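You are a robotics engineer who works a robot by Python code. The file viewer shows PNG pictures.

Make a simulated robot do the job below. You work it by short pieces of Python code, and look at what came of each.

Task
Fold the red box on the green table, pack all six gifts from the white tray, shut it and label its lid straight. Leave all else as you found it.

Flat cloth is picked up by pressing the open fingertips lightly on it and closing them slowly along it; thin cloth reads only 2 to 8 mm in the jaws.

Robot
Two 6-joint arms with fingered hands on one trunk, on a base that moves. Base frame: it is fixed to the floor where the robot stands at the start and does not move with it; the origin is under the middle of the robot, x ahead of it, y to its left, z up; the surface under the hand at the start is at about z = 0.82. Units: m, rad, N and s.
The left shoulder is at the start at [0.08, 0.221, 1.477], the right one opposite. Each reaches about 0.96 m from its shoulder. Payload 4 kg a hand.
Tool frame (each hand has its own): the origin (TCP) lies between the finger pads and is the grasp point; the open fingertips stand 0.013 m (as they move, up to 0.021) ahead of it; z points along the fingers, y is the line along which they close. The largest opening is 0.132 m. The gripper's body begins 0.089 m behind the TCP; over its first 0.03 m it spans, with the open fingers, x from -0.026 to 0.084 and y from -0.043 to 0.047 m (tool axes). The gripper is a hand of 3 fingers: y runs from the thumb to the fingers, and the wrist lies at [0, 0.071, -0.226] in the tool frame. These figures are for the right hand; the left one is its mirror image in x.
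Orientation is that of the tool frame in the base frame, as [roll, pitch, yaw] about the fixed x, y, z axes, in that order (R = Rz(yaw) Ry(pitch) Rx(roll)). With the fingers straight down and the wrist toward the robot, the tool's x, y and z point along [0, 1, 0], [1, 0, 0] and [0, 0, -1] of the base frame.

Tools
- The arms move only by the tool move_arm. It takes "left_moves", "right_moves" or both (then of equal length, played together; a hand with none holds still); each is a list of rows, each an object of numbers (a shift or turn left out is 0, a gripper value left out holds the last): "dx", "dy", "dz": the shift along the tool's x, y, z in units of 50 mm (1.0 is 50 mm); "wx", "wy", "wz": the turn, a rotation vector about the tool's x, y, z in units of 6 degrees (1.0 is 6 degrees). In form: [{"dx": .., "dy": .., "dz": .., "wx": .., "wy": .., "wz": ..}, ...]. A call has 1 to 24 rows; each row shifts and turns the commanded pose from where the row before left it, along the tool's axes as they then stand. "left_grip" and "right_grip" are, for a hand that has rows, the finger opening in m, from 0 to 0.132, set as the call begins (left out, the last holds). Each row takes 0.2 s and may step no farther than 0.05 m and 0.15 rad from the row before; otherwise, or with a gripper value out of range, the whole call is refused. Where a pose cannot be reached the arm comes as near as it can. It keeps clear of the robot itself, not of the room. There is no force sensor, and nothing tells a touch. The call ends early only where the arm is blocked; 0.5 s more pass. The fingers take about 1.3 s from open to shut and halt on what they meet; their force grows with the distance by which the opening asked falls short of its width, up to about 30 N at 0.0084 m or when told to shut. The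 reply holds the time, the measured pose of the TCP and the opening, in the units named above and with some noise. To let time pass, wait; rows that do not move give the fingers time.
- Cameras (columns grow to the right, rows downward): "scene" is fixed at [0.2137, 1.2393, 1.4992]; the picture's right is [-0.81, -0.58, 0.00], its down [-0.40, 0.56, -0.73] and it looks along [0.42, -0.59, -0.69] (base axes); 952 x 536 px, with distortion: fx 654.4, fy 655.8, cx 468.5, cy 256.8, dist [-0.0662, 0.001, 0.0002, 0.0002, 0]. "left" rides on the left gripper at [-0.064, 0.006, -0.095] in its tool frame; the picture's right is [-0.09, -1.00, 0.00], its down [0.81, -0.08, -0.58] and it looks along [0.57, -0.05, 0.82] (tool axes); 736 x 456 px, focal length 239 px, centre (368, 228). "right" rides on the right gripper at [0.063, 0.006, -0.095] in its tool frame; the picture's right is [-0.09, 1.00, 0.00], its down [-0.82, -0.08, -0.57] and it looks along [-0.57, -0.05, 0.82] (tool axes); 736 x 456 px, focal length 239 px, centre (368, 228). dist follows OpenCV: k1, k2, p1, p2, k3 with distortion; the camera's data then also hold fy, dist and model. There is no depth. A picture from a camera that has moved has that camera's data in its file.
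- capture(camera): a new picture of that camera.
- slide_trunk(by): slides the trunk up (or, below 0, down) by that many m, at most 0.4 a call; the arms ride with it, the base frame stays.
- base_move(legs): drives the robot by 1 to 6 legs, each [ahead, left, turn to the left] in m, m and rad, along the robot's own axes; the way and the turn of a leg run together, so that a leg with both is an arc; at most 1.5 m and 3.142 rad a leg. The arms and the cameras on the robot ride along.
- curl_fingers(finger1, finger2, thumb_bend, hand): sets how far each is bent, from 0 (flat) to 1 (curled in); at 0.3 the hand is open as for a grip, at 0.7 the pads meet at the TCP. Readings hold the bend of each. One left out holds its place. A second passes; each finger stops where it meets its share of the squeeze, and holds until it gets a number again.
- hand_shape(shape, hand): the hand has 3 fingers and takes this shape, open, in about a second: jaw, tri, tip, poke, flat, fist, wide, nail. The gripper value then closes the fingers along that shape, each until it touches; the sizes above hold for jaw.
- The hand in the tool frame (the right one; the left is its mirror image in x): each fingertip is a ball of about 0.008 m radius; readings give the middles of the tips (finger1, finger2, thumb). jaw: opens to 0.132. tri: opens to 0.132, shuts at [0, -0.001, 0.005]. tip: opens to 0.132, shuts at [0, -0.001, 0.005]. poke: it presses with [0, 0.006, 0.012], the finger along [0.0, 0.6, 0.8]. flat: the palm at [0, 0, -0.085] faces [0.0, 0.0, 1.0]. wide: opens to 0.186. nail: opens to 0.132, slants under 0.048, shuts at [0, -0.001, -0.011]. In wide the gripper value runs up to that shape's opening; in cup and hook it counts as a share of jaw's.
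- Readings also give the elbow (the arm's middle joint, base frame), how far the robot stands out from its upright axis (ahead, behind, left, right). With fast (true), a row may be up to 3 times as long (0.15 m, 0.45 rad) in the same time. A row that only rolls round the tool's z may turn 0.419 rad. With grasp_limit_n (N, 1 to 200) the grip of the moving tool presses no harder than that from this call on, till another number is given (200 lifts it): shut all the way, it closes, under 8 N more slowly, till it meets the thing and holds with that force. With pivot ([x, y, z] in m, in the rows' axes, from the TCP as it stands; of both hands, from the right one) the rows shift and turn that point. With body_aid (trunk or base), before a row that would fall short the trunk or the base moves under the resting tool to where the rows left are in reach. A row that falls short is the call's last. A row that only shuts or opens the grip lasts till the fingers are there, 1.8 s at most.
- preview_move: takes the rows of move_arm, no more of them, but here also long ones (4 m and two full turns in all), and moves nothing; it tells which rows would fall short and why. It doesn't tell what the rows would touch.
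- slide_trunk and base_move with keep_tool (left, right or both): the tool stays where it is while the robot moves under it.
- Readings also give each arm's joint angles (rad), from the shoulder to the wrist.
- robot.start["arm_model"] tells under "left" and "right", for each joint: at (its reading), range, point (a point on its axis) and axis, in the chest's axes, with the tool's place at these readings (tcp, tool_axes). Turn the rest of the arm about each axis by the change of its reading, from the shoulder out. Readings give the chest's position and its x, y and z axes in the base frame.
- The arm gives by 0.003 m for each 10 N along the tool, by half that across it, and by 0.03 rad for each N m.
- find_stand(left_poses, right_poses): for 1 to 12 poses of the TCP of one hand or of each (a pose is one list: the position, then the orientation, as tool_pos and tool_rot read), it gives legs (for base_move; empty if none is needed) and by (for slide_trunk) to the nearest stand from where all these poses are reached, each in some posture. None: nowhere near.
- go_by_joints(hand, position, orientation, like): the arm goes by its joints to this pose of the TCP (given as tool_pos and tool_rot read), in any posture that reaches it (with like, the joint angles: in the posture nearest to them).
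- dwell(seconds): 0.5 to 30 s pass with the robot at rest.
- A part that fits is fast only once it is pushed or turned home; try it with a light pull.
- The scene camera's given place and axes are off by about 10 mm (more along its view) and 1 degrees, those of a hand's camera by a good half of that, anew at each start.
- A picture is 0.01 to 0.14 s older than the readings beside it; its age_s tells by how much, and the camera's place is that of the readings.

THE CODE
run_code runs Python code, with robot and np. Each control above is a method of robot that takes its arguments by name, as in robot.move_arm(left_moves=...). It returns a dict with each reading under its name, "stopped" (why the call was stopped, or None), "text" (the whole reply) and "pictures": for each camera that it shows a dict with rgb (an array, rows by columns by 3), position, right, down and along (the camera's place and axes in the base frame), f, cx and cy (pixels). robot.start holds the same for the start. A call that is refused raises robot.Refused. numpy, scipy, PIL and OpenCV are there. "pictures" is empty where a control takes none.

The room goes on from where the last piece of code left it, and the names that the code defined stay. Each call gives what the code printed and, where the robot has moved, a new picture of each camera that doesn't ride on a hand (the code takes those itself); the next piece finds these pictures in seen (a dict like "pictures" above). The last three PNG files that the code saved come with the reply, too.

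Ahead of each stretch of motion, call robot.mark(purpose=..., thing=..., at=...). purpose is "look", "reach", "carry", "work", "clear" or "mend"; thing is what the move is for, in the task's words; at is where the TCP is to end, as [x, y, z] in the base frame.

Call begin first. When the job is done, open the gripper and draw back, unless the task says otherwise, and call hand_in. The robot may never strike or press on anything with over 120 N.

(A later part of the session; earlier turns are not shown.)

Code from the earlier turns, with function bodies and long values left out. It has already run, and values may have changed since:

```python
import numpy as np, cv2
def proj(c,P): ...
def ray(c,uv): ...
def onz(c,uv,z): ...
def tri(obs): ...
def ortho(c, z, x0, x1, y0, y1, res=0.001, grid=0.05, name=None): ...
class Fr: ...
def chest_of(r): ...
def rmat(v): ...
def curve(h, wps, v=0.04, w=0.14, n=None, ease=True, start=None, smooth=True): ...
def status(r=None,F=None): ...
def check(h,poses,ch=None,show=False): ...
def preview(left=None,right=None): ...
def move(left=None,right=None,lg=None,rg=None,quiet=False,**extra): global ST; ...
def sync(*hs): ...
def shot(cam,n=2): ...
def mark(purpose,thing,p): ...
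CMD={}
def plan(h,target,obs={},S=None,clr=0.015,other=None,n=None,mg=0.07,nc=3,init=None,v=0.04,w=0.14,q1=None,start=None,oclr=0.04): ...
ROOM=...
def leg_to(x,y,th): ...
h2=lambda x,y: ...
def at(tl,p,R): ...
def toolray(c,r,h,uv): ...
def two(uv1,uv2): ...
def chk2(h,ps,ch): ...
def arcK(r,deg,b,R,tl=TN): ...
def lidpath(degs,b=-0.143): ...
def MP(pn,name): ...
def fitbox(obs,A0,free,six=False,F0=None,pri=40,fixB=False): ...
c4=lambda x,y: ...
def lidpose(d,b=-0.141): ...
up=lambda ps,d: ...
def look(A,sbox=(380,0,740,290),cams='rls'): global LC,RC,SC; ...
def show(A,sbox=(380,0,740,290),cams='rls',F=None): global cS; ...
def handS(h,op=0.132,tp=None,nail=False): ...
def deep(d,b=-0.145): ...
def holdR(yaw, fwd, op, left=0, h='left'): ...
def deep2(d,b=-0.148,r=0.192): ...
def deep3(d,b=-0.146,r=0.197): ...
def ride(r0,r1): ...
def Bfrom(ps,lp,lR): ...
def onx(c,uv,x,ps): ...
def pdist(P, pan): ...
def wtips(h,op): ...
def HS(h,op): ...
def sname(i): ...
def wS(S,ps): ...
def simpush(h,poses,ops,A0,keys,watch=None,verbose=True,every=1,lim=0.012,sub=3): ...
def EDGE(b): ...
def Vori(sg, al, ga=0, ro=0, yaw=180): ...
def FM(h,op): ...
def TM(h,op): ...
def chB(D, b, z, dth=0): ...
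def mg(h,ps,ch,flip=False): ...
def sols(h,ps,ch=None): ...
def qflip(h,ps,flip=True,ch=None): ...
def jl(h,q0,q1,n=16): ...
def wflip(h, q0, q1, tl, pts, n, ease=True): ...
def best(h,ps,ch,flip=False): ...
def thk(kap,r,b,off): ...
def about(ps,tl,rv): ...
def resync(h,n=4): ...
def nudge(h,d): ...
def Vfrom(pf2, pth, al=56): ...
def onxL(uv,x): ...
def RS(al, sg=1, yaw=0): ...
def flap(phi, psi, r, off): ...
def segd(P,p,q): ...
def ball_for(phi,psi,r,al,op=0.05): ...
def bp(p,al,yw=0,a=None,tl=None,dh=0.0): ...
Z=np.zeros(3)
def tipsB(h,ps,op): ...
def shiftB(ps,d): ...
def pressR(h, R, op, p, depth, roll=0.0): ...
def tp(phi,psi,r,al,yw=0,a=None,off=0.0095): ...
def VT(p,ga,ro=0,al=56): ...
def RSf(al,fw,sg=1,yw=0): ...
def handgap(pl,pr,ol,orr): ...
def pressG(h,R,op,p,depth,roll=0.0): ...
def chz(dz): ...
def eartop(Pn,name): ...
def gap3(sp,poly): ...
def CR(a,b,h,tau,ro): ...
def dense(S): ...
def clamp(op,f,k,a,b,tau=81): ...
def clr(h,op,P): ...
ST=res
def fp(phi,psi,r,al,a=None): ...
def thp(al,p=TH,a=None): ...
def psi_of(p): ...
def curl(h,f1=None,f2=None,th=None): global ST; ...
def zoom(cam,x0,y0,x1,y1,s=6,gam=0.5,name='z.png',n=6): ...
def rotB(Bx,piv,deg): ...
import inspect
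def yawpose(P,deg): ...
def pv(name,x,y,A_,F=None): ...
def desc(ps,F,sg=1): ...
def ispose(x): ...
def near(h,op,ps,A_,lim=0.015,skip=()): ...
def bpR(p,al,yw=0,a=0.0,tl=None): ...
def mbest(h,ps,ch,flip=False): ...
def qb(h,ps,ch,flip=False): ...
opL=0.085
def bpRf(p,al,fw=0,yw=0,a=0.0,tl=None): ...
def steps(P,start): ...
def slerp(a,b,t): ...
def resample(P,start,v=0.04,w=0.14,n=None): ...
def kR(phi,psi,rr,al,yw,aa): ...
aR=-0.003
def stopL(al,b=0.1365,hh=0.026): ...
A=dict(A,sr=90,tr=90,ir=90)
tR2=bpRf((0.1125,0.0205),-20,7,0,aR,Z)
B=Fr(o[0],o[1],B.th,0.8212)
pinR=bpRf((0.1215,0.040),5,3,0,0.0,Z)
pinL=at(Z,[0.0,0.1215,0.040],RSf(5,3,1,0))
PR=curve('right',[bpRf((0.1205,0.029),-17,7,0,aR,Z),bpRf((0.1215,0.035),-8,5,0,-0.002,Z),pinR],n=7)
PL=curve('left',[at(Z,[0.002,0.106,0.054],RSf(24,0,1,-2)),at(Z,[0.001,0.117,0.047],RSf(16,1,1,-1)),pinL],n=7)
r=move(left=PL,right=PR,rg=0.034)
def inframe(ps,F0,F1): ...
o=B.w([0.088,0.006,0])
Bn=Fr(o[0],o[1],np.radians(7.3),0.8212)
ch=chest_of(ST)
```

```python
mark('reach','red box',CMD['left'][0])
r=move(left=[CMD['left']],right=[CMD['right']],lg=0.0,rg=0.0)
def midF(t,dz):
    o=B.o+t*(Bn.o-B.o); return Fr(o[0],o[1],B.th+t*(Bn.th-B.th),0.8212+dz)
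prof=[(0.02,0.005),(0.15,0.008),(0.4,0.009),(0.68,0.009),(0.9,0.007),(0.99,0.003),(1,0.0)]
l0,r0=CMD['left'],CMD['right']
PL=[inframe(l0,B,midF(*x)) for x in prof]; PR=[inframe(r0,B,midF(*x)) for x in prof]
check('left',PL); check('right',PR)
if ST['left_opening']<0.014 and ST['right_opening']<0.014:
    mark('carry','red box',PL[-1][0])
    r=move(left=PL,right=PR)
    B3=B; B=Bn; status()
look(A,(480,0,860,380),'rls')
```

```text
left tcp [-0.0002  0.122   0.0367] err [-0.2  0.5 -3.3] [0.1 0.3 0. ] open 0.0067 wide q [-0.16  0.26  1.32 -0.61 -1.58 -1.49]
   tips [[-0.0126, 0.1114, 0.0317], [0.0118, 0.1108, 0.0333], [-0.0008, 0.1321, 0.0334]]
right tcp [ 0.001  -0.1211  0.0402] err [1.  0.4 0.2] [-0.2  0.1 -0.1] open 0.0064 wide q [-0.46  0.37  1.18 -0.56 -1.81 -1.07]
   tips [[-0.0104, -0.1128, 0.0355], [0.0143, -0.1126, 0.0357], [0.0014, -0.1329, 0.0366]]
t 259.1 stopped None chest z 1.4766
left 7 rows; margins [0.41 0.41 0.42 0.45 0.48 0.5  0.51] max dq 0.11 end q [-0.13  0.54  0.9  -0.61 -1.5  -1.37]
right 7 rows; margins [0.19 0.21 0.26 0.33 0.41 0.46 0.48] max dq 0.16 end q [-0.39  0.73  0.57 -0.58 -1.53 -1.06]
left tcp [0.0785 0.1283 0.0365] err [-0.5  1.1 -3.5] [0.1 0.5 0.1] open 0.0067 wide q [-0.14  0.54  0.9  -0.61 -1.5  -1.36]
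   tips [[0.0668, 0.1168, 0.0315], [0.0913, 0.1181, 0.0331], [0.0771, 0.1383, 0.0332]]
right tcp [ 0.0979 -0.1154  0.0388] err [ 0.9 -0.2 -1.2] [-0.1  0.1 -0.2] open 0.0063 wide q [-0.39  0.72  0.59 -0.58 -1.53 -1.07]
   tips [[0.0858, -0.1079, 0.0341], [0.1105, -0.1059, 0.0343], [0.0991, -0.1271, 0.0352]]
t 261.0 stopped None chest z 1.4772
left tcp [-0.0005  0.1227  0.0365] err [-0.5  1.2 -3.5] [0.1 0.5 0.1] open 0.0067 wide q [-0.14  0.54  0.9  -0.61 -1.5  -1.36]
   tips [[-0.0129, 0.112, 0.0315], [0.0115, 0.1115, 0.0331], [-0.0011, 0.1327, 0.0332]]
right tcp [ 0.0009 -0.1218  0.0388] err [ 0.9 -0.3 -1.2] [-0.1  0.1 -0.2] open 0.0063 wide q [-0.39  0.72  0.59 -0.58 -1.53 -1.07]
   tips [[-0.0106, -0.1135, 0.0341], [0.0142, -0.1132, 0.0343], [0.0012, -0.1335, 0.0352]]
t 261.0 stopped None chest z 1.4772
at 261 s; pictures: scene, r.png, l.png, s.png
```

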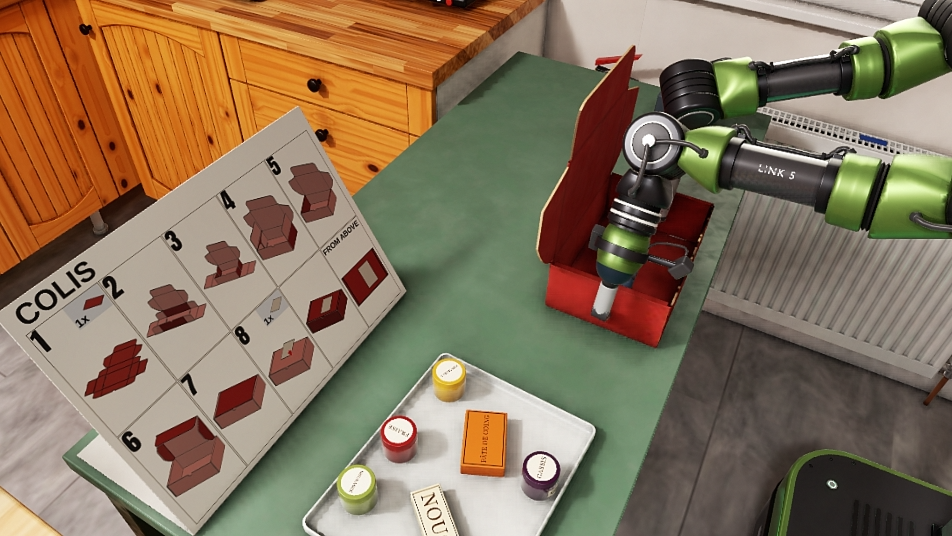

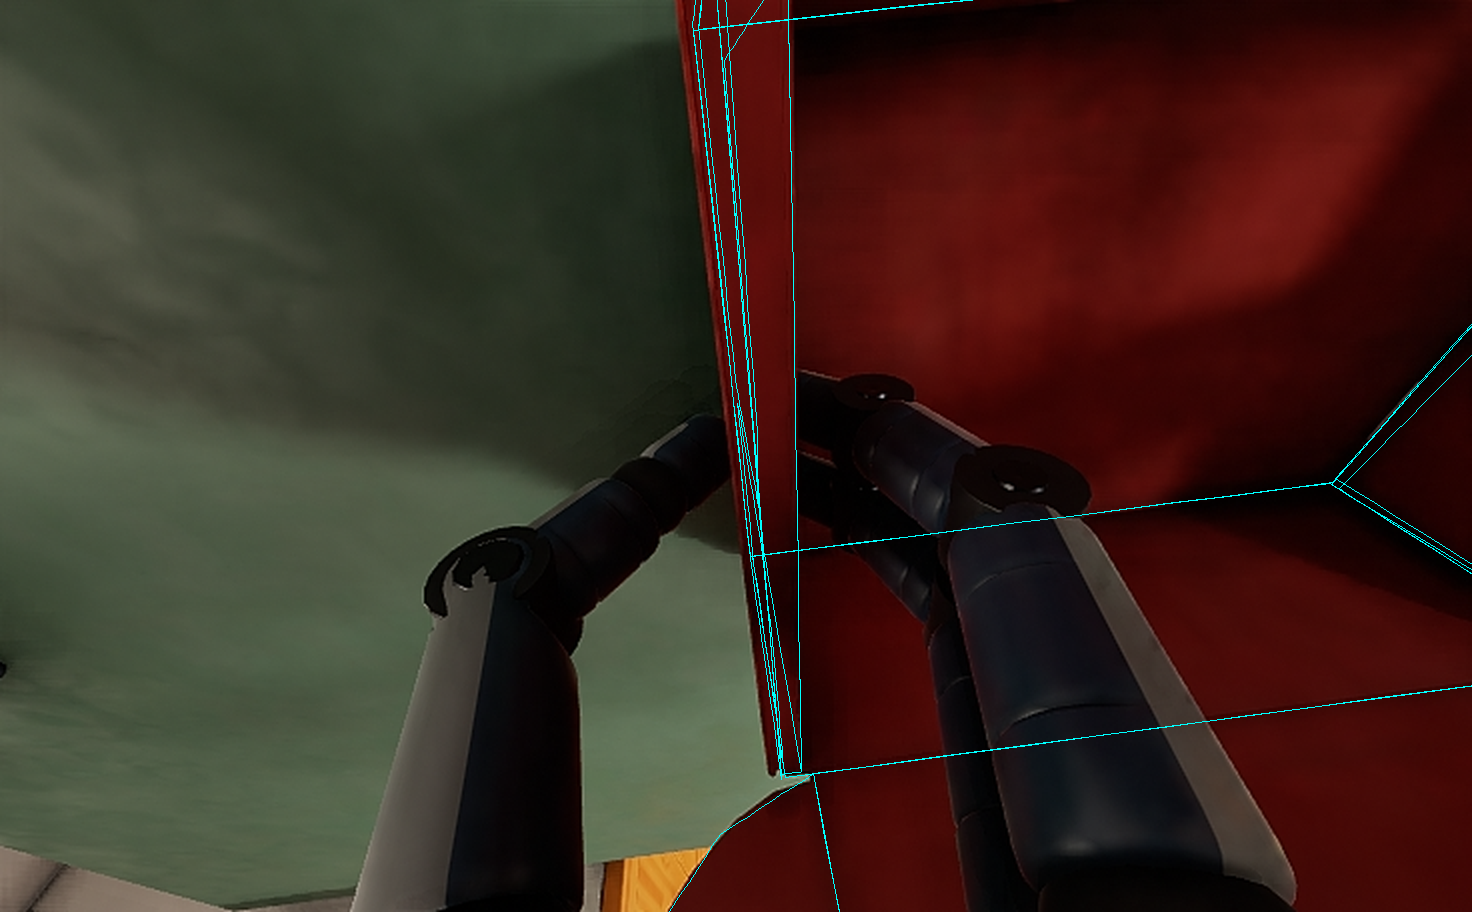

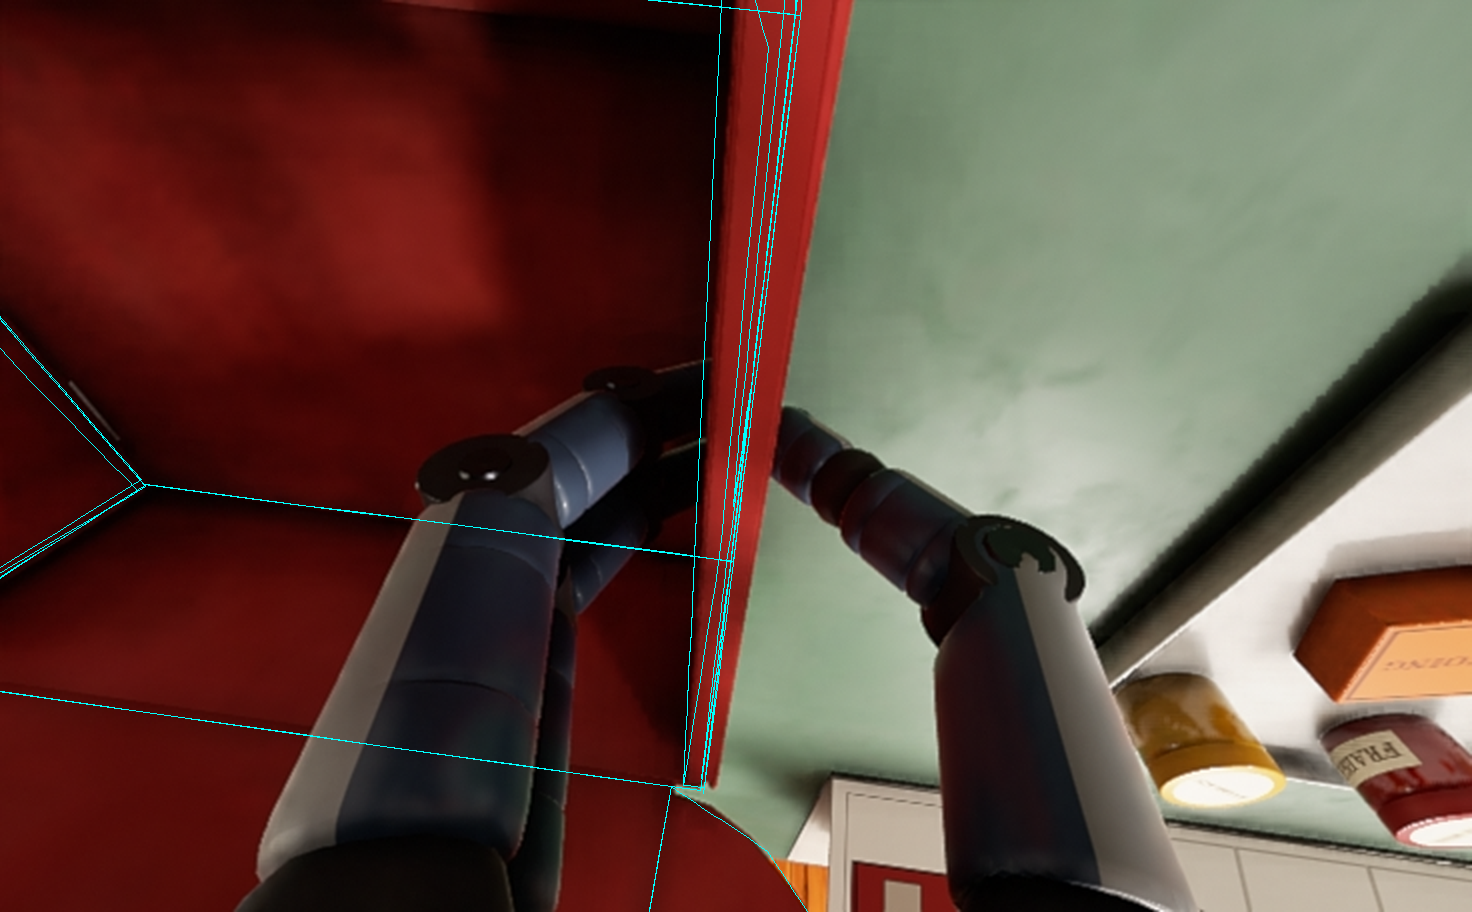

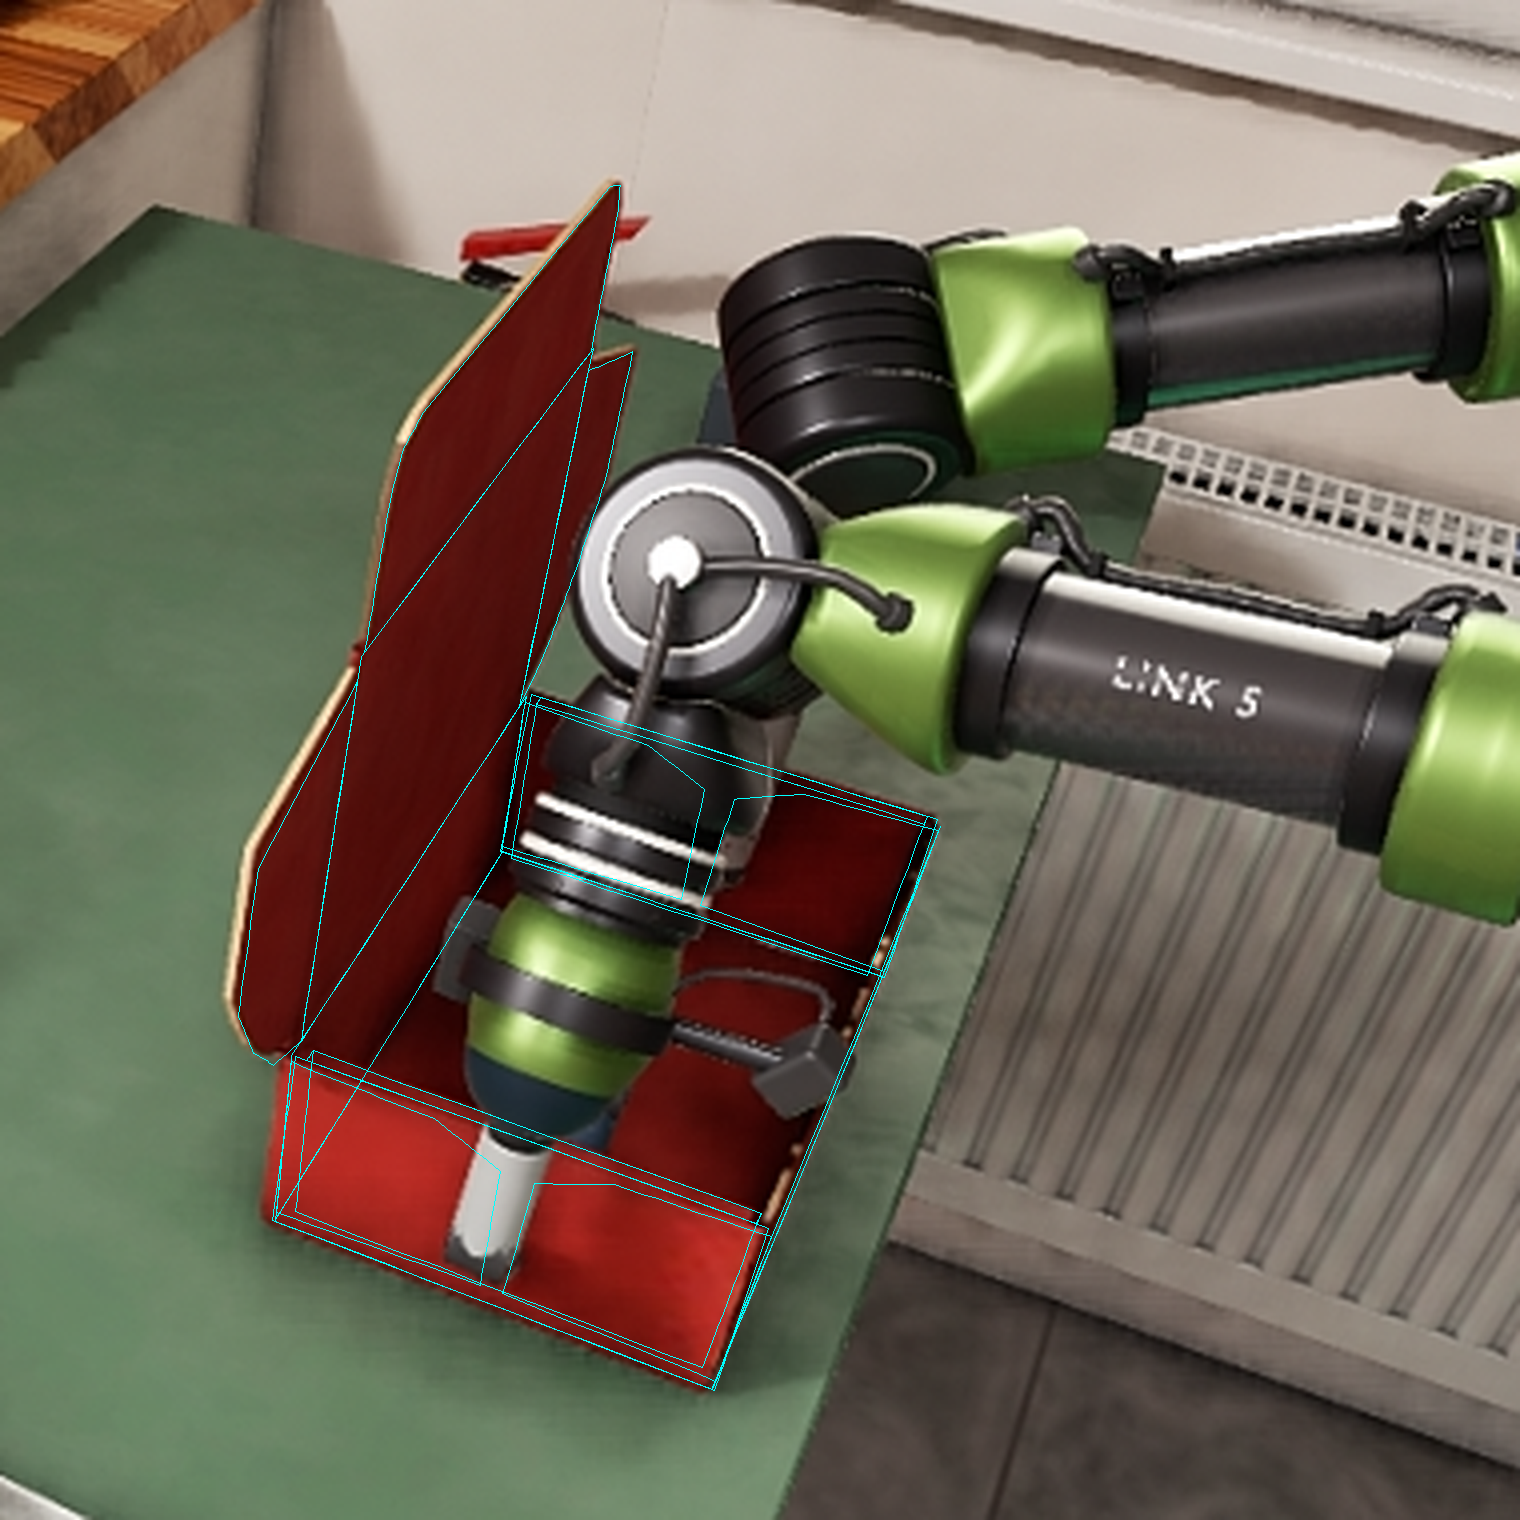

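```python
zoom('scene',290,340,610,536,5,0.85,'z1.png',n=6)
zoom('left',520,180,736,456,5,0.8,'z2.png',n=4)
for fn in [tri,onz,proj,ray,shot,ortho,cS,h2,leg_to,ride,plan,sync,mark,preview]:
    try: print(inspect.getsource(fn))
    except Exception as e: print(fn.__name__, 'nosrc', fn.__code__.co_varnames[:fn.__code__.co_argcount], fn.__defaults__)
print({k:(v if np.size(v)<20 else np.shape(v)) for k,v in ROOM.items()} if isinstance(ROOM,dict) else ROOM)
```

```text
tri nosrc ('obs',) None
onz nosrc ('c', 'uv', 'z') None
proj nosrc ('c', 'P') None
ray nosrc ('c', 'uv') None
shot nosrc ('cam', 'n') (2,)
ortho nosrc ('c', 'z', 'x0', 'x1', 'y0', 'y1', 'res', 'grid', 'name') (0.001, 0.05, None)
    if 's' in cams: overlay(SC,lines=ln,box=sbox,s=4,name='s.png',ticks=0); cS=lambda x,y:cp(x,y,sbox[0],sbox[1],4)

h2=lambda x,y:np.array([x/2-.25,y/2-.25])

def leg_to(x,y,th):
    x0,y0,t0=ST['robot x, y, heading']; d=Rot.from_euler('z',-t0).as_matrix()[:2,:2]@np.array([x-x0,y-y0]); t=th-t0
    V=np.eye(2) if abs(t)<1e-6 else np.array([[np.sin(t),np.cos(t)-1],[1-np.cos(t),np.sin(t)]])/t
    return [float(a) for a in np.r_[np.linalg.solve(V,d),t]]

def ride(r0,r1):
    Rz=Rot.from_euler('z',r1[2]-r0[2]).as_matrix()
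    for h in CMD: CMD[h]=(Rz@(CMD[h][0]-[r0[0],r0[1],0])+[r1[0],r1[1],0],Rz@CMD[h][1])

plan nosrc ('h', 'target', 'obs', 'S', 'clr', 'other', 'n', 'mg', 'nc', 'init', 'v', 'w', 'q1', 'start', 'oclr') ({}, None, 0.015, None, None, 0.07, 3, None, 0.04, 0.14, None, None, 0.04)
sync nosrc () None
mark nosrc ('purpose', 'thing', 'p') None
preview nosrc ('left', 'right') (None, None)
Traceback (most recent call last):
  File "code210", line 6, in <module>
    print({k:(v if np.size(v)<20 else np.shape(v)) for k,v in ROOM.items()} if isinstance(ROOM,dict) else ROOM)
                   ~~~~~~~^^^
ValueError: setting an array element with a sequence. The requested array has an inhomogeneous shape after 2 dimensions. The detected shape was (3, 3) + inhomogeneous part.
at 261 s; pictures: z1.png, z2.png
```

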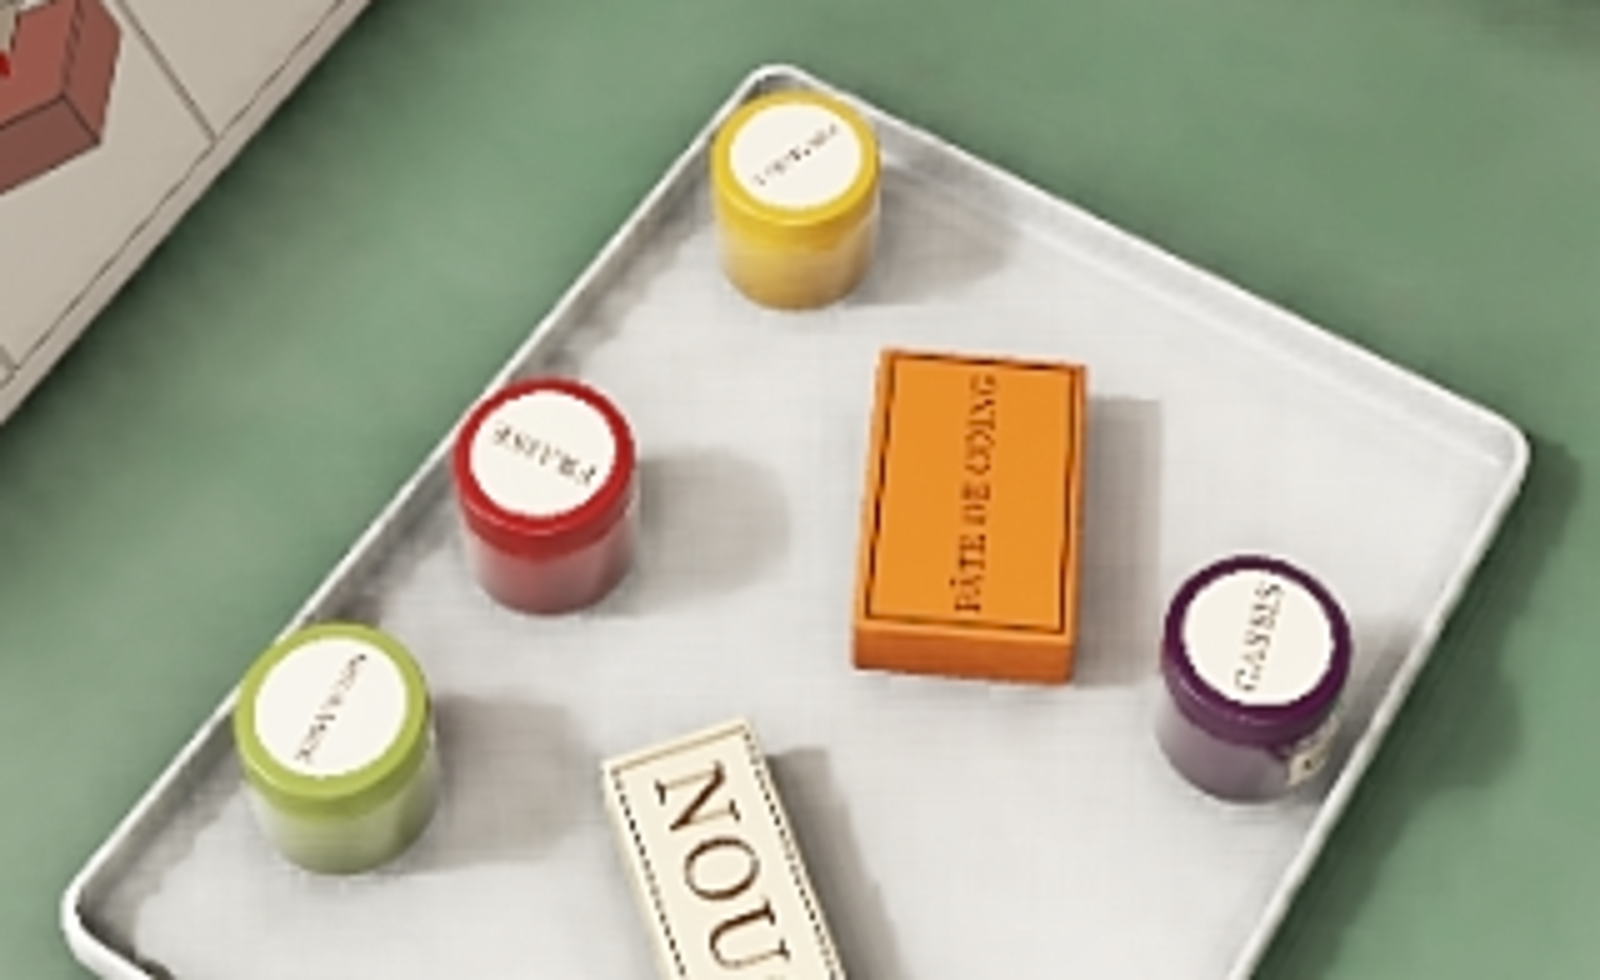

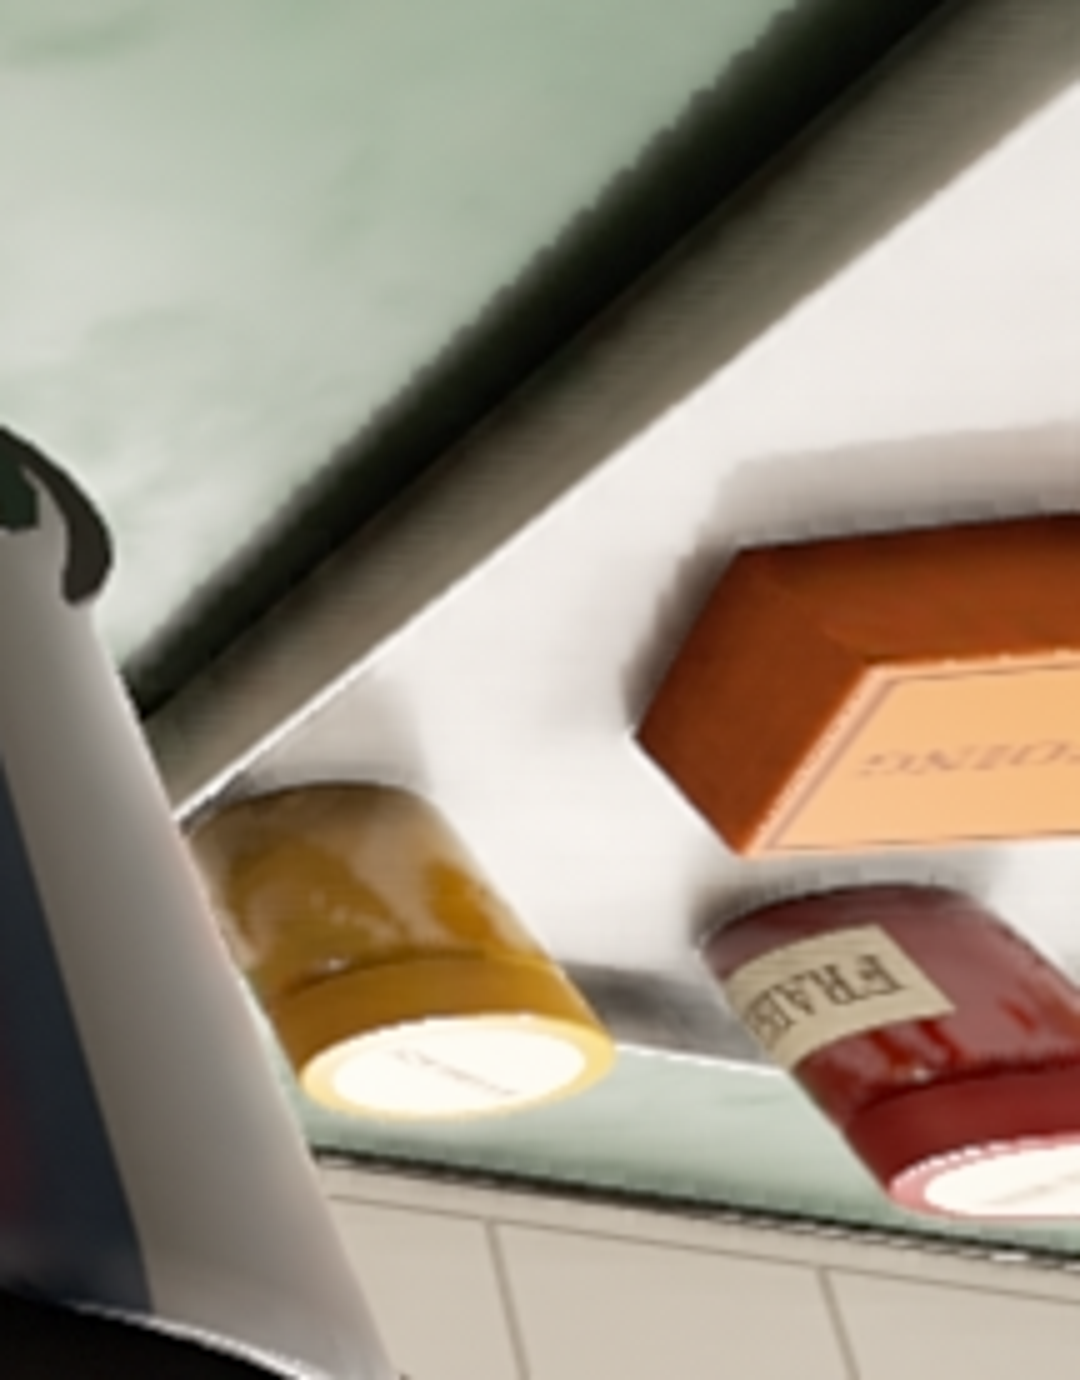

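```python
print(ROOM)
zs=lambda x,y:np.array([290+(x+.5)/5-.5,340+(y+.5)/5-.5]); zl=lambda x,y:np.array([520+(x+.5)/5-.5,180+(y+.5)/5-.5])
for nm,s,l in [('yellow',(796,155),(457,1066)),('or1',(1087,365),(868,662)),('or2',(883,348),(745,855))]:
    print(nm,tri([(SC,zs(*s)),(LC,zl(*l))]))
for z in (0.823,0.826):
    print(z,'orange bottom',onz(SC,zs(853,667),z),onz(SC,zs(1070,684),z),onz(LC,zl(740,550),z),onz(LC,zl(637,737),z))
for z in (0.852,0.856):
    print(z,'orange top',[np.round(onz(SC,zs(*p),z)[:2],4).tolist() for p in [(883,348),(1087,365),(1075,641),(856,622)]])
for z in (0.872,0.876):
    print(z,{n:np.round(onz(SC,zs(*p),z)[:2],4).tolist() for n,p in dict(y=(796,155),r=(544,452),g=(332,706),p=(1258,636)).items()},
     [round(np.linalg.norm(onz(SC,zs(*a),z)-onz(SC,zs(*b),z)),4) for a,b in [((712,158),(881,156)),((454,455),(636,452)),((234,712),(431,706)),((1164,636),(1352,645))]])
for z in (0.843,0.848): print(z,'nougat',[np.round(onz(SC,zs(*p),z)[:2],4).tolist() for p in [(603,763),(746,718),(683,978),(845,978)]])
print('tray rim',[np.round(onz(SC,zs(*p),0.84)[:2],4).tolist() for p in [(775,66),(1530,445),(62,920),(1245,978)]])
```

```text
{'table': (array([0.6   , 0.55  , 0.7705]), array([[ 0.9917, -0.1288,  0.    ],
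       [ 0.1288,  0.9917,  0.    ],
       [ 0.    ,  0.    ,  1.    ]]), array([0.292, 0.63 , 0.05 ])), 'disp': (array([0.512, 0.02 , 0.85 ]), array([[ 0.9917, -0.1288,  0.    ],
       [ 0.1288,  0.9917,  0.    ],
       [ 0.    ,  0.    ,  1.    ]]), array([0.062, 0.055, 0.044])), 'label': (array([0.49, 0.01, 0.89]), array([[ 0.9917, -0.1288,  0.    ],
       [ 0.1288,  0.9917,  0.    ],
       [ 0.    ,  0.    ,  1.    ]]), array([0.06 , 0.042, 0.004])), 'counter': (array([1.27, 0.04, 0.8 ]), array([[ 0.9917, -0.1288,  0.    ],
       [ 0.1288,  0.9917,  0.    ],
       [ 0.    ,  0.    ,  1.    ]]), array([0.3 , 0.3 , 0.11])), 'board': (array([0.735, 0.955, 0.96 ]), array([[ 0.9917, -0.1288,  0.    ],
       [ 0.1288,  0.9917,  0.    ],
       [ 0.    ,  0.    ,  1.    ]]), array([0.095, 0.215, 0.145])), 'tray': (array([0.43 , 0.93 , 0.845]), array([[ 0.9976, -0.0698,  0.    ],
       [ 0.0698,  0.9976,  0.    ],
       [ 0.    ,  0.    ,  1.    ]]), array([0.115, 0.15 , 0.03 ]))}
yellow (array([0.5073, 0.8384, 0.8615]), [np.float64(0.0014432708417409356), np.float64(0.001443270841740973)])
or1 (array([0.4235, 0.835 , 0.8428]), [np.float64(0.0003457968376231079), np.float64(0.0003457968376230877)])
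or2 (array([0.4647, 0.8607, 0.8436]), [np.float64(0.0009893479722996989), np.float64(0.0009893479722997316)])
0.823 orange bottom [0.4287 0.9229 0.823 ] [0.3863 0.8972 0.823 ] [0.4247 0.8386 0.823 ] [0.4653 0.8634 0.823 ]
0.826 orange bottom [0.4277 0.9242 0.826 ] [0.3855 0.8987 0.826 ] [0.4226 0.8333 0.826 ] [0.4622 0.8576 0.826 ]
0.852 orange top [[0.4624, 0.865], [0.4209, 0.8404], [0.3836, 0.9023], [0.4252, 0.927]]
0.856 orange top [[0.4609, 0.8673], [0.4196, 0.8428], [0.3825, 0.9044], [0.4239, 0.9289]]
0.872 {'y': [0.5038, 0.8439], 'r': [0.4993, 0.9436], 'g': [0.4953, 1.0175], 'p': [0.3471, 0.8886]} [np.float64(0.0407), np.float64(0.0405), np.float64(0.0411), np.float64(0.0402)]
0.876 {'y': [0.502, 0.8464], 'r': [0.4975, 0.9455], 'g': [0.4934, 1.0189], 'p': [0.3462, 0.8908]} [np.float64(0.0405), np.float64(0.0402), np.float64(0.0408), np.float64(0.0399)]
0.843 nougat [[0.4523, 0.9826], [0.4338, 0.9558], [0.4087, 1.01], [0.3818, 0.9903]]
0.848 nougat [[0.4504, 0.9845], [0.4321, 0.958], [0.4072, 1.0118], [0.3805, 0.9922]]
tray rim [[0.5405, 0.8041], [0.3277, 0.7902], [0.5218, 1.0768], [0.3153, 0.9405]]
at 261 s; pictures: none, as the robot has not moved
```

```python
zt=0.863
JAR={n:onz(SC,zs(*p),zt)[:2] for n,p in dict(y=(796,155),r=(544,452),g=(332,706),p=(1258,636)).items()}; print(JAR)
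print('jar bottoms',[onz(SC,zs(*p),0.8245)[:2] for p in [(795,246),(549,543),(343,795),(1246,727)]])
oc=np.array([onz(SC,zs(*p),0.8445)[:2] for p in [(883,348),(1087,365),(1075,641),(856,622)]]); ORC=oc.mean(0)
dv=(oc[3]+oc[2]-oc[0]-oc[1])/2; print('orange',ORC,np.degrees(np.arctan2(dv[1],dv[0])),np.linalg.norm(dv),np.linalg.norm(oc[0]-oc[1]),np.linalg.norm(oc[2]-oc[3]))
nc=np.array([onz(SC,zs(*p),0.842)[:2] for p in [(603,763),(746,718),(683,978),(845,978)]])
e1=nc[2]-nc[0]; e2=nc[3]-nc[1]; print('nougat',np.degrees(np.arctan2(e1[1],e1[0])),np.degrees(np.arctan2(e2[1],e2[0])),np.linalg.norm(nc[0]-nc[1]))
ndir=(e1/np.linalg.norm(e1)+e2/np.linalg.norm(e2))/2; NOC=(nc[0]+nc[1])/2+0.05*ndir; print(NOC)
# rim height
for z in (0.834,0.838,0.842):
    a,b=onz(SC,zs(800,72),z),onz(SC,zs(1500,420),z); c,d=onz(LC,zl(175,815),z),onz(LC,zl(1080,85),z)
    nrm=np.array([-(b-a)[1],(b-a)[0],0]); nrm/=np.linalg.norm(nrm); print(z,(c-a)@nrm,(d-a)@nrm,a,b)
def G(head,lean=0):
    h=np.radians(head); y=np.array([np.cos(h),np.sin(h),0]); z=np.array([0,0,-1.]); return np.stack([np.cross(y,z),y,z],1)@rmat(np.array([0,np.radians(lean),0]))
TB=np.degrees(B.th)
PK_={'or':((*ORC,0.841),211.5,0),'no':((*NOC,0.841),237,0),'g':((*JAR['g'],0.853),277,15),'r':((*JAR['r'],0.853),277,15),'y':((*JAR['y'],0.853),277,3),'p':((*JAR['p'],0.853),277,3)}
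PL_={'or':((0.003,0.059,0.019),180,0),'no':((0.003,-0.043,0.019),180,0),'g':((0.055,-0.045,0.031),270,15),'r':((0.055,0.045,0.031),270,15),'y':((-0.049,-0.045,0.031),270,3),'p':((-0.049,0.045,0.031),270,3)}
LP=[(np.array(p),G(hd,ln)) for p,hd,ln in PK_.values()]+[(B.w(p),G(hd+TB,ln)) for p,hd,ln in PL_.values()]+[(B.w([p[0],p[1],0.135]),G(hd+TB,ln)) for p,hd,ln in PL_.values()]
for D in (0.44,0.50,0.56):
  for bb in (0.0,0.1,0.2):
    for z in (1.477,1.53):
        c=chB(D,bb,z); print(D,bb,z,np.round([max(mbest('left',p,c),-1) for p in LP],2))
```

```text
{'y': array([0.508 , 0.8383]), 'r': array([0.5035, 0.9395]), 'g': array([0.4994, 1.0144]), 'p': array([0.3491, 0.8836])}
jar bottoms [array([0.509 , 0.8376]), array([0.5044, 0.9399]), array([0.5003, 1.0155]), array([0.3479, 0.8836])]
orange [0.4255 0.8796] 121.02984635159125 0.07314619898967514 0.04884015425451253 0.04895439265224035
nougat 147.7623823606753 146.4576189545401 0.03254199057237507
[0.4014 0.996 ]
0.834 -0.004011162713396125 -0.003950990187035199 [0.5371 0.7979 0.834 ] [0.3379 0.7841 0.834 ]
0.838 0.0046528944669031545 0.004710996543376956 [0.5351 0.8006 0.838 ] [0.3371 0.7868 0.838 ]
0.842 0.013316951647202693 0.01337298327378921 [0.5331 0.8032 0.842 ] [0.3364 0.7895 0.842 ]
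0.44 0.0 1.477 [-0.03  0.28  0.97  0.85  0.55  0.63  0.48  0.72  0.2   0.25 -0.03  0.02  0.35  0.56 -0.04  0.02 -0.28 -0.21]
0.44 0.0 1.53 [-0.02  0.35  0.89  0.99  0.68  0.75  0.55  0.82  0.34  0.37  0.12  0.16  0.4   0.63  0.08  0.13 -0.15 -0.1 ]
0.44 0.1 1.477 [ 0.3   0.54  0.82  0.7   0.42  0.44  0.72  0.9   0.25  0.2   0.01 -0.03  0.56  0.61 -0.03 -0.04 -0.27 -0.28]
0.44 0.1 1.53 [ 0.37  0.62  0.95  0.83  0.56  0.56  0.82  0.98 -1.    0.35  0.2   0.12  0.63  0.74  0.1   0.07 -0.13 -0.16]
0.44 0.2 1.477 [ 0.62  0.8   0.67  0.56  0.33  0.25  0.9   0.8  -1.    0.27 -1.    0.02  0.61  0.65  0.14 -0.03 -0.14 -0.26]
0.44 0.2 1.53 [ 0.71  0.9   0.79  0.68  0.48  0.37  0.98  0.33 -1.   -1.   -1.    0.23  0.74  0.78 -1.    0.11  0.05 -0.13]
0.5 0.0 1.477 [ 0.03  0.38  0.82  0.9   0.63  0.61  0.39  0.65  0.31  0.33  0.06  0.1   0.28  0.49  0.06  0.1  -0.19 -0.14]
0.5 0.0 1.53 [ 0.06  0.47  0.39  0.72  0.57  0.73  0.47  0.75  0.49  0.47  0.22  0.23  0.33  0.56  0.18  0.22 -0.07 -0.02]
0.5 0.1 1.477 [ 0.32  0.6   0.87  0.75  0.52  0.45  0.64  0.86 -1.    0.31  0.14  0.06  0.49  0.67  0.09  0.06 -0.17 -0.19]
0.5 0.1 1.53 [ 0.39  0.7   0.72  0.83  0.54  0.57  0.74  0.79 -1.    0.5  -1.    0.22  0.55  0.74  0.25  0.18 -0.03 -0.07]
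0.5 0.2 1.477 [ 0.6   0.82  0.72  0.62  0.45  0.29  0.85  0.46 -1.   -1.   -1.    0.16  0.66  0.76 -1.    0.1   0.03 -0.16]
0.5 0.2 1.53 [ 0.69  0.93  0.8   0.77 -1.    0.41  0.79 -1.   -1.   -1.   -1.   -1.    0.74  0.86 -1.    0.27 -1.   -0.02]
0.56 0.0 1.477 [ 0.09  0.49 -1.    0.56 -1.    0.62  0.34  0.6   0.48  0.44  0.17  0.18  0.24  0.44  0.18  0.2  -0.09 -0.06]
0.56 0.0 1.53 [ 0.14  0.61 -1.   -1.   -1.    0.75  0.42  0.72 -1.    0.55  0.36  0.33  0.28  0.5   0.31  0.31  0.03  0.06]
0.56 0.1 1.477 [ 0.35  0.67  0.56  0.7  -1.    0.48  0.59  0.79 -1.    0.38 -1.    0.18  0.44  0.63  0.3   0.18 -0.04 -0.09]
0.56 0.1 1.53 [ 0.44  0.8  -1.   -1.   -1.    0.6   0.71  0.23 -1.   -1.   -1.    0.38  0.5   0.71 -1.    0.31  0.12  0.03]
0.56 0.2 1.477 [ 0.6   0.86  0.66  0.68 -1.    0.34  0.8  -1.   -1.   -1.   -1.   -1.    0.62  0.78 -1.   -1.   -1.   -0.03]
0.56 0.2 1.53 [ 0.72  0.93 -1.   -1.   -1.    0.48  0.3  -1.   -1.   -1.   -1.   -1.    0.7   0.49 -1.   -1.   -1.    0.15]
at 261 s; pictures: none, as the robot has not moved
```

```python
def SD(sg,roll=0,tilt=0,yaw=0):
    # hand at the lid's side (sg +1 left, -1 right), pointing inward; fingers behind, thumb in front
    z=np.array([0,-sg,0.]); y=np.array([1.,0,0]); R=np.stack([np.cross(y,z),y,z],1)
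    R=rmat(np.array([0,0,np.radians(sg*yaw)]))@rmat(np.array([np.radians(sg*tilt),0,0]))@R
    return rmat(np.array([0,-np.radians(roll),0]))@R
print(SD(-1,0,20,20)[:,2],SD(1,0,20,20)[:,2],SD(-1,90,0,0)[:,1])
HG=np.array([0.0838,0.0804])  # lid hinge (a,h)
def tuckpt(th,psi,r,off=0):
    t=np.radians(th); u=np.radians(th+psi)
    return HG+0.158*np.array([-np.sin(t),np.cos(t)])+r*np.array([-np.sin(u),np.cos(u)])+off*np.array([np.cos(u),np.sin(u)])
def tk(psi,lead,tilt=20,th=0,r=0.04):
    p=tuckpt(th,psi,r); return at([0,0,0.004],[p[0],-0.095,p[1]],SD(-1,th+psi+lead,tilt))
TKP=[tk(0,0),tk(45,15),tk(90,15),tk(120,15)]
def fl(sg,dl,d=0.055,s=0.065,tilt=25,yaw=0,op=0.054):
    u=np.radians(dl); p=[HG[0]-d*np.sin(u)+0.0095*np.cos(u),sg*(0.1135+d*np.cos(u)+0.0095*np.sin(u)),HG[1]+s]
    return at(TM('left' if sg>0 else 'right',op),p,SD(sg,0,tilt,yaw))
for D in (0.42,0.46,0.50):
  for z in (1.38,1.43,1.48,1.53):
    c=chB(D,0.02,z,0.8)
    print(D,z,'tuck',np.round([max(mbest('right',p,c),-1) for p in TKP],2),'flapR',np.round([max(mbest('right',fl(-1,x,yaw=y),c),-1) for x,y in ((0,25),(60,15),(135,0))],2),'flapL',np.round([max(mbest('left',fl(1,x,yaw=y),c),-1) for x,y in ((0,25),(60,15),(135,0))],2))
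c=chB(0.46,0.02,1.43,0.8); print([best('right',p,c) for p in TKP],[best('right',fl(-1,x,yaw=y),c) for x,y in ((0,25),(60,15),(135,0))])
for D in (0.46,0.48):
  for bb in (0.02,0.05):
    for z in (1.53,1.56):
        c=chB(D,bb,z,0.8); print(D,bb,z,np.round([max(mbest('left',p,c),-1) for p in LP],2))
```

```text
[ 0.3214  0.883  -0.342 ] [ 0.3214 -0.883  -0.342 ] [0. 0. 1.]
0.42 1.38 tuck [-0.52 -0.28  0.34  0.59] flapR [-0.32 -0.46 -0.5 ] flapL [-0.25 -0.38 -0.42]
0.42 1.43 tuck [-0.54 -0.2   0.42  0.74] flapR [-0.28 -0.41 -0.45] flapL [-0.21 -0.34 -0.37]
0.42 1.48 tuck [-0.53 -0.11  0.51  0.67] flapR [-0.21 -0.34 -0.37] flapL [-0.14 -0.27 -0.3 ]
0.42 1.53 tuck [-0.49 -0.01  0.59  0.51] flapR [-0.12 -0.25 -0.25] flapL [-0.06 -0.19 -0.19]
0.46 1.38 tuck [-0.51 -0.24  0.37  0.69] flapR [-0.28 -0.42 -0.47] flapL [-0.21 -0.35 -0.4 ]
0.46 1.43 tuck [-0.52 -0.16  0.45  0.8 ] flapR [-0.23 -0.37 -0.41] flapL [-0.16 -0.3  -0.34]
0.46 1.48 tuck [-0.5  -0.08  0.54  0.69] flapR [-0.15 -0.29 -0.31] flapL [-0.09 -0.23 -0.25]
0.46 1.53 tuck [-0.45  0.02  0.62  0.52] flapR [-0.04 -0.18 -0.16] flapL [ 0.   -0.13 -0.11]
0.5 1.38 tuck [-0.51 -0.2   0.4   0.79] flapR [-0.23 -0.38 -0.43] flapL [-0.17 -0.31 -0.36]
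0.5 1.43 tuck [-0.5  -0.13  0.48  0.84] flapR [-0.17 -0.32 -0.35] flapL [-0.11 -0.25 -0.29]
0.5 1.48 tuck [-0.46 -0.04  0.57  0.69] flapR [-0.08 -0.22 -0.22] flapL [-0.03 -0.17 -0.16]
0.5 1.53 tuck [-0.4   0.05  0.65  0.52] flapR [-1.   -0.07 -1.  ] flapL [-1.   -0.04 -1.  ]
['[ 0.22  0.48  1.39  1.52 -2.53  0.37] m=-0.52', '[ 0.28  0.15  1.89  0.94 -2.17 -0.75] m=-0.16', '[ 0.34 -0.09  1.92  0.95 -1.55 -1.53] m=0.45', '[ 0.34 -0.11  1.73  1.25 -1.2  -2.16] m=0.80'] ['[ 0.41  0.39  1.19  1.15 -2.24  0.03] m=-0.23', '[ 0.37  0.33  1.28  1.13 -2.37 -0.01] m=-0.37', '[ 0.18  0.42  1.14  1.05 -2.41 -0.12] m=-0.41']
0.46 0.02 1.53 [ 0.09  0.44  0.81  0.97  0.69  0.7   0.58  0.84  0.41  0.4   0.16  0.17  0.42  0.64  0.11  0.15 -0.12 -0.09]
0.46 0.02 1.56 [ 0.11  0.51  0.59  0.8   0.68  0.77  0.64  0.91  0.4   0.48  0.26  0.25  0.46  0.68  0.18  0.21 -0.05 -0.02]
0.46 0.05 1.53 [ 0.2   0.52  0.88  0.92  0.65  0.65  0.66  0.9   0.46  0.39  0.18  0.16  0.49  0.69  0.11  0.13 -0.12 -0.11]
0.46 0.05 1.56 [ 0.23  0.58  0.68  0.84  0.67  0.72  0.73  0.96 -1.    0.48  0.3   0.25  0.53  0.74  0.19  0.2  -0.04 -0.03]
0.48 0.02 1.53 [ 0.11  0.48  0.67  0.86  0.73  0.7   0.55  0.82  0.47  0.43  0.2   0.2   0.4   0.61  0.15  0.18 -0.09 -0.06]
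0.48 0.02 1.56 [ 0.14  0.55  0.32  0.67  0.47  0.77  0.61  0.9  -1.    0.52  0.31  0.28  0.43  0.66  0.22  0.24 -0.02  0.01]
0.48 0.05 1.53 [ 0.22  0.55  0.75  0.9   0.69  0.65  0.64  0.89 -1.    0.43  0.22  0.19  0.47  0.67  0.15  0.16 -0.09 -0.08]
0.48 0.05 1.56 [ 0.25  0.62  0.49  0.71  0.47  0.72  0.7   0.89 -1.    0.53  0.36  0.28  0.5   0.72  0.23  0.23 -0.01 -0.01]
at 261 s; pictures: none, as the robot has not moved
```

```python
def FR(lean):  # pointing to the back, fingers on top/behind; lean from straight down
    l=np.radians(lean); z=np.array([np.sin(l),0,-np.cos(l)]); y=np.array([np.cos(l),0,np.sin(l)]); return np.stack([np.cross(y,z),y,z],1)
def FH(sg,hd,tilt=15):  # dust-flap hand; hd>0 points inward, fingers on the outer side
    return SD(sg,0,tilt,90-hd)
def flp(sg,dl,d,s,off=0):
    u=np.radians(dl); return np.array([HG[0]-d*np.sin(u)+off*np.cos(u),sg*(0.1135+d*np.cos(u)+off*np.sin(u)),HG[1]+s])
TKP=[at([0,0,0.004],[*[tuckpt(0,ps_,0.04)[0]],0,tuckpt(0,ps_,0.04)[1]],FR(ln)) for ps_,ln in ((0,55),(40,58),(80,72),(115,90))]
FP={sg:[at([0,0,0.004],flp(sg,dl,0.042,0.095),FH(sg,hd)) for dl,hd in ((0,35),(45,30),(90,10),(140,-22))] for sg in (1,-1)}
stopB=at(Z,[0.11,0.0,0.06],RS(45,1,0))
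for D in (0.46,0.48,0.52,0.56):
  for z in (1.43,1.48,1.54):
    c=chB(D,0.02,z,0.8)
    print(D,z,'tuck',np.round([max(mbest('right',p,c),-1) for p in TKP],2),'flapR',np.round([max(mbest('right',p,c),-1) for p in FP[-1]],2),'flapL',np.round([max(mbest('left',p,c),-1) for p in FP[1]],2),round(mbest('left',stopB,c),2))
c=chB(0.48,0.02,1.54,0.8)
for p in TKP+FP[-1]: print(best('right',p,c))
print([round(handgap(a,b,0.003,0.003),3) for a,b in zip(FP[1],FP[-1])])
print(robot.start['arm_model']['right'])
```

```text
0.46 1.43 tuck [-0.14 -0.07  0.31  0.47] flapR [0.25 0.36 0.49 0.5 ] flapL [0.36 0.49 0.51 0.35] 0.36
0.46 1.48 tuck [0.01 0.09 0.42 0.6 ] flapR [0.28 0.38 0.65 0.16] flapL [0.39 0.52 0.66 0.06] 0.51
0.46 1.54 tuck [0.19 0.27 0.57 0.79] flapR [0.32 0.42 0.76 0.19] flapL [0.43 0.55 0.78 0.13] 0.72
0.48 1.43 tuck [-0.12 -0.05  0.33  0.5 ] flapR [0.27 0.38 0.53 0.58] flapL [0.38 0.5  0.54 0.43] 0.39
0.48 1.48 tuck [0.03 0.1  0.46 0.63] flapR [0.3  0.41 0.69 0.27] flapL [0.41 0.53 0.7  0.13] 0.54
0.48 1.54 tuck [0.2  0.28 0.6  0.82] flapR [0.34 0.44 0.81 0.16] flapL [0.45 0.56 0.83 0.11] 0.7
0.52 1.43 tuck [-0.08 -0.02  0.35  0.58] flapR [0.31 0.42 0.61 0.66] flapL [0.41 0.53 0.63 0.58] 0.46
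0.52 1.48 tuck [0.06 0.13 0.5  0.71] flapR [0.34 0.45 0.77 0.52] flapL [0.44 0.56 0.78 0.27] 0.64
0.52 1.54 tuck [0.23 0.3  0.67 0.89] flapR [0.38 0.48 0.91 0.12] flapL [0.48 0.59 0.93 0.09] -9
0.56 1.43 tuck [-0.03  0.02  0.38  0.66] flapR [0.35 0.45 0.7  0.75] flapL [0.44 0.55 0.72 0.72] 0.59
0.56 1.48 tuck [0.1  0.16 0.52 0.79] flapR [0.38 0.48 0.86 0.76] flapL [0.47 0.58 0.87 0.41] -9
0.56 1.54 tuck [0.26 0.33 0.69 0.98] flapR [0.42 0.52 1.02 0.12] flapL [0.5  0.61 1.03 0.12] -9
[-0.53  0.08  1.95 -0.14 -1.81  0.49] m=0.20
[-0.58 -0.01  2.01 -0.17 -1.73  0.54] m=0.28
[-0.67 -0.17  1.96 -0.35 -1.36  0.68] m=0.60
[-0.73 -0.22  1.75 -0.7  -0.94  1.  ] m=0.82
[ 0.4   0.01  1.34  1.34 -1.66 -0.07] m=0.34
[ 0.38 -0.13  1.49  1.37 -1.56 -0.04] m=0.44
[ 0.1  -0.34  1.67  1.49 -0.95  0.02] m=0.81
[-0.54 -0.27  1.62 -1.66 -0.22 -2.84] m=0.16
[np.float64(0.267), np.float64(0.237), np.float64(0.141), np.float64(-0.008)]
{'at': [-0.49114, 0.78365, 0.0, 0.6264, 0.34226, -2.02092, 0.54332], 'range': [[-1.8675, 1.8675], [-1.15192, 2.16421], [0.0, 0.0], [0.03491, 2.56563], [-2.86234, 2.86234], [-2.00713, 2.00713], [-3.00197, 3.00197]], 'point': [[0.0744, -0.2222, 0.1038], [0.0748, -0.2221, 0.0002], [0.1451, -0.1846, -0.0792], [0.3327, -0.0844, -0.2376], [0.4228, -0.0363, -0.2922], [0.6254, 0.072, -0.3286], [0.5807, 0.0721, -0.3825]], 'axis': [[0.0035, 0.0009, -1.0], [0.4716, -0.8818, 0.0009], [0.0, 0.0, 0.0], [0.4716, -0.8818, 0.0009], [0.871, 0.4656, -0.1566], [0.398, -0.8557, -0.3305], [-0.6382, 0.0005, -0.7698]], 'slides': [False, False, False, False, False, False, False], 'tcp': [0.556, 0.0722, -0.5546], 'tool_axes': [[-0.0001, 1.0, 0.0007], [1.0, 0.0001, 0.0059], [0.0059, 0.0007, -1.0]]}
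at 261 s; pictures: none, as the robot has not moved
```

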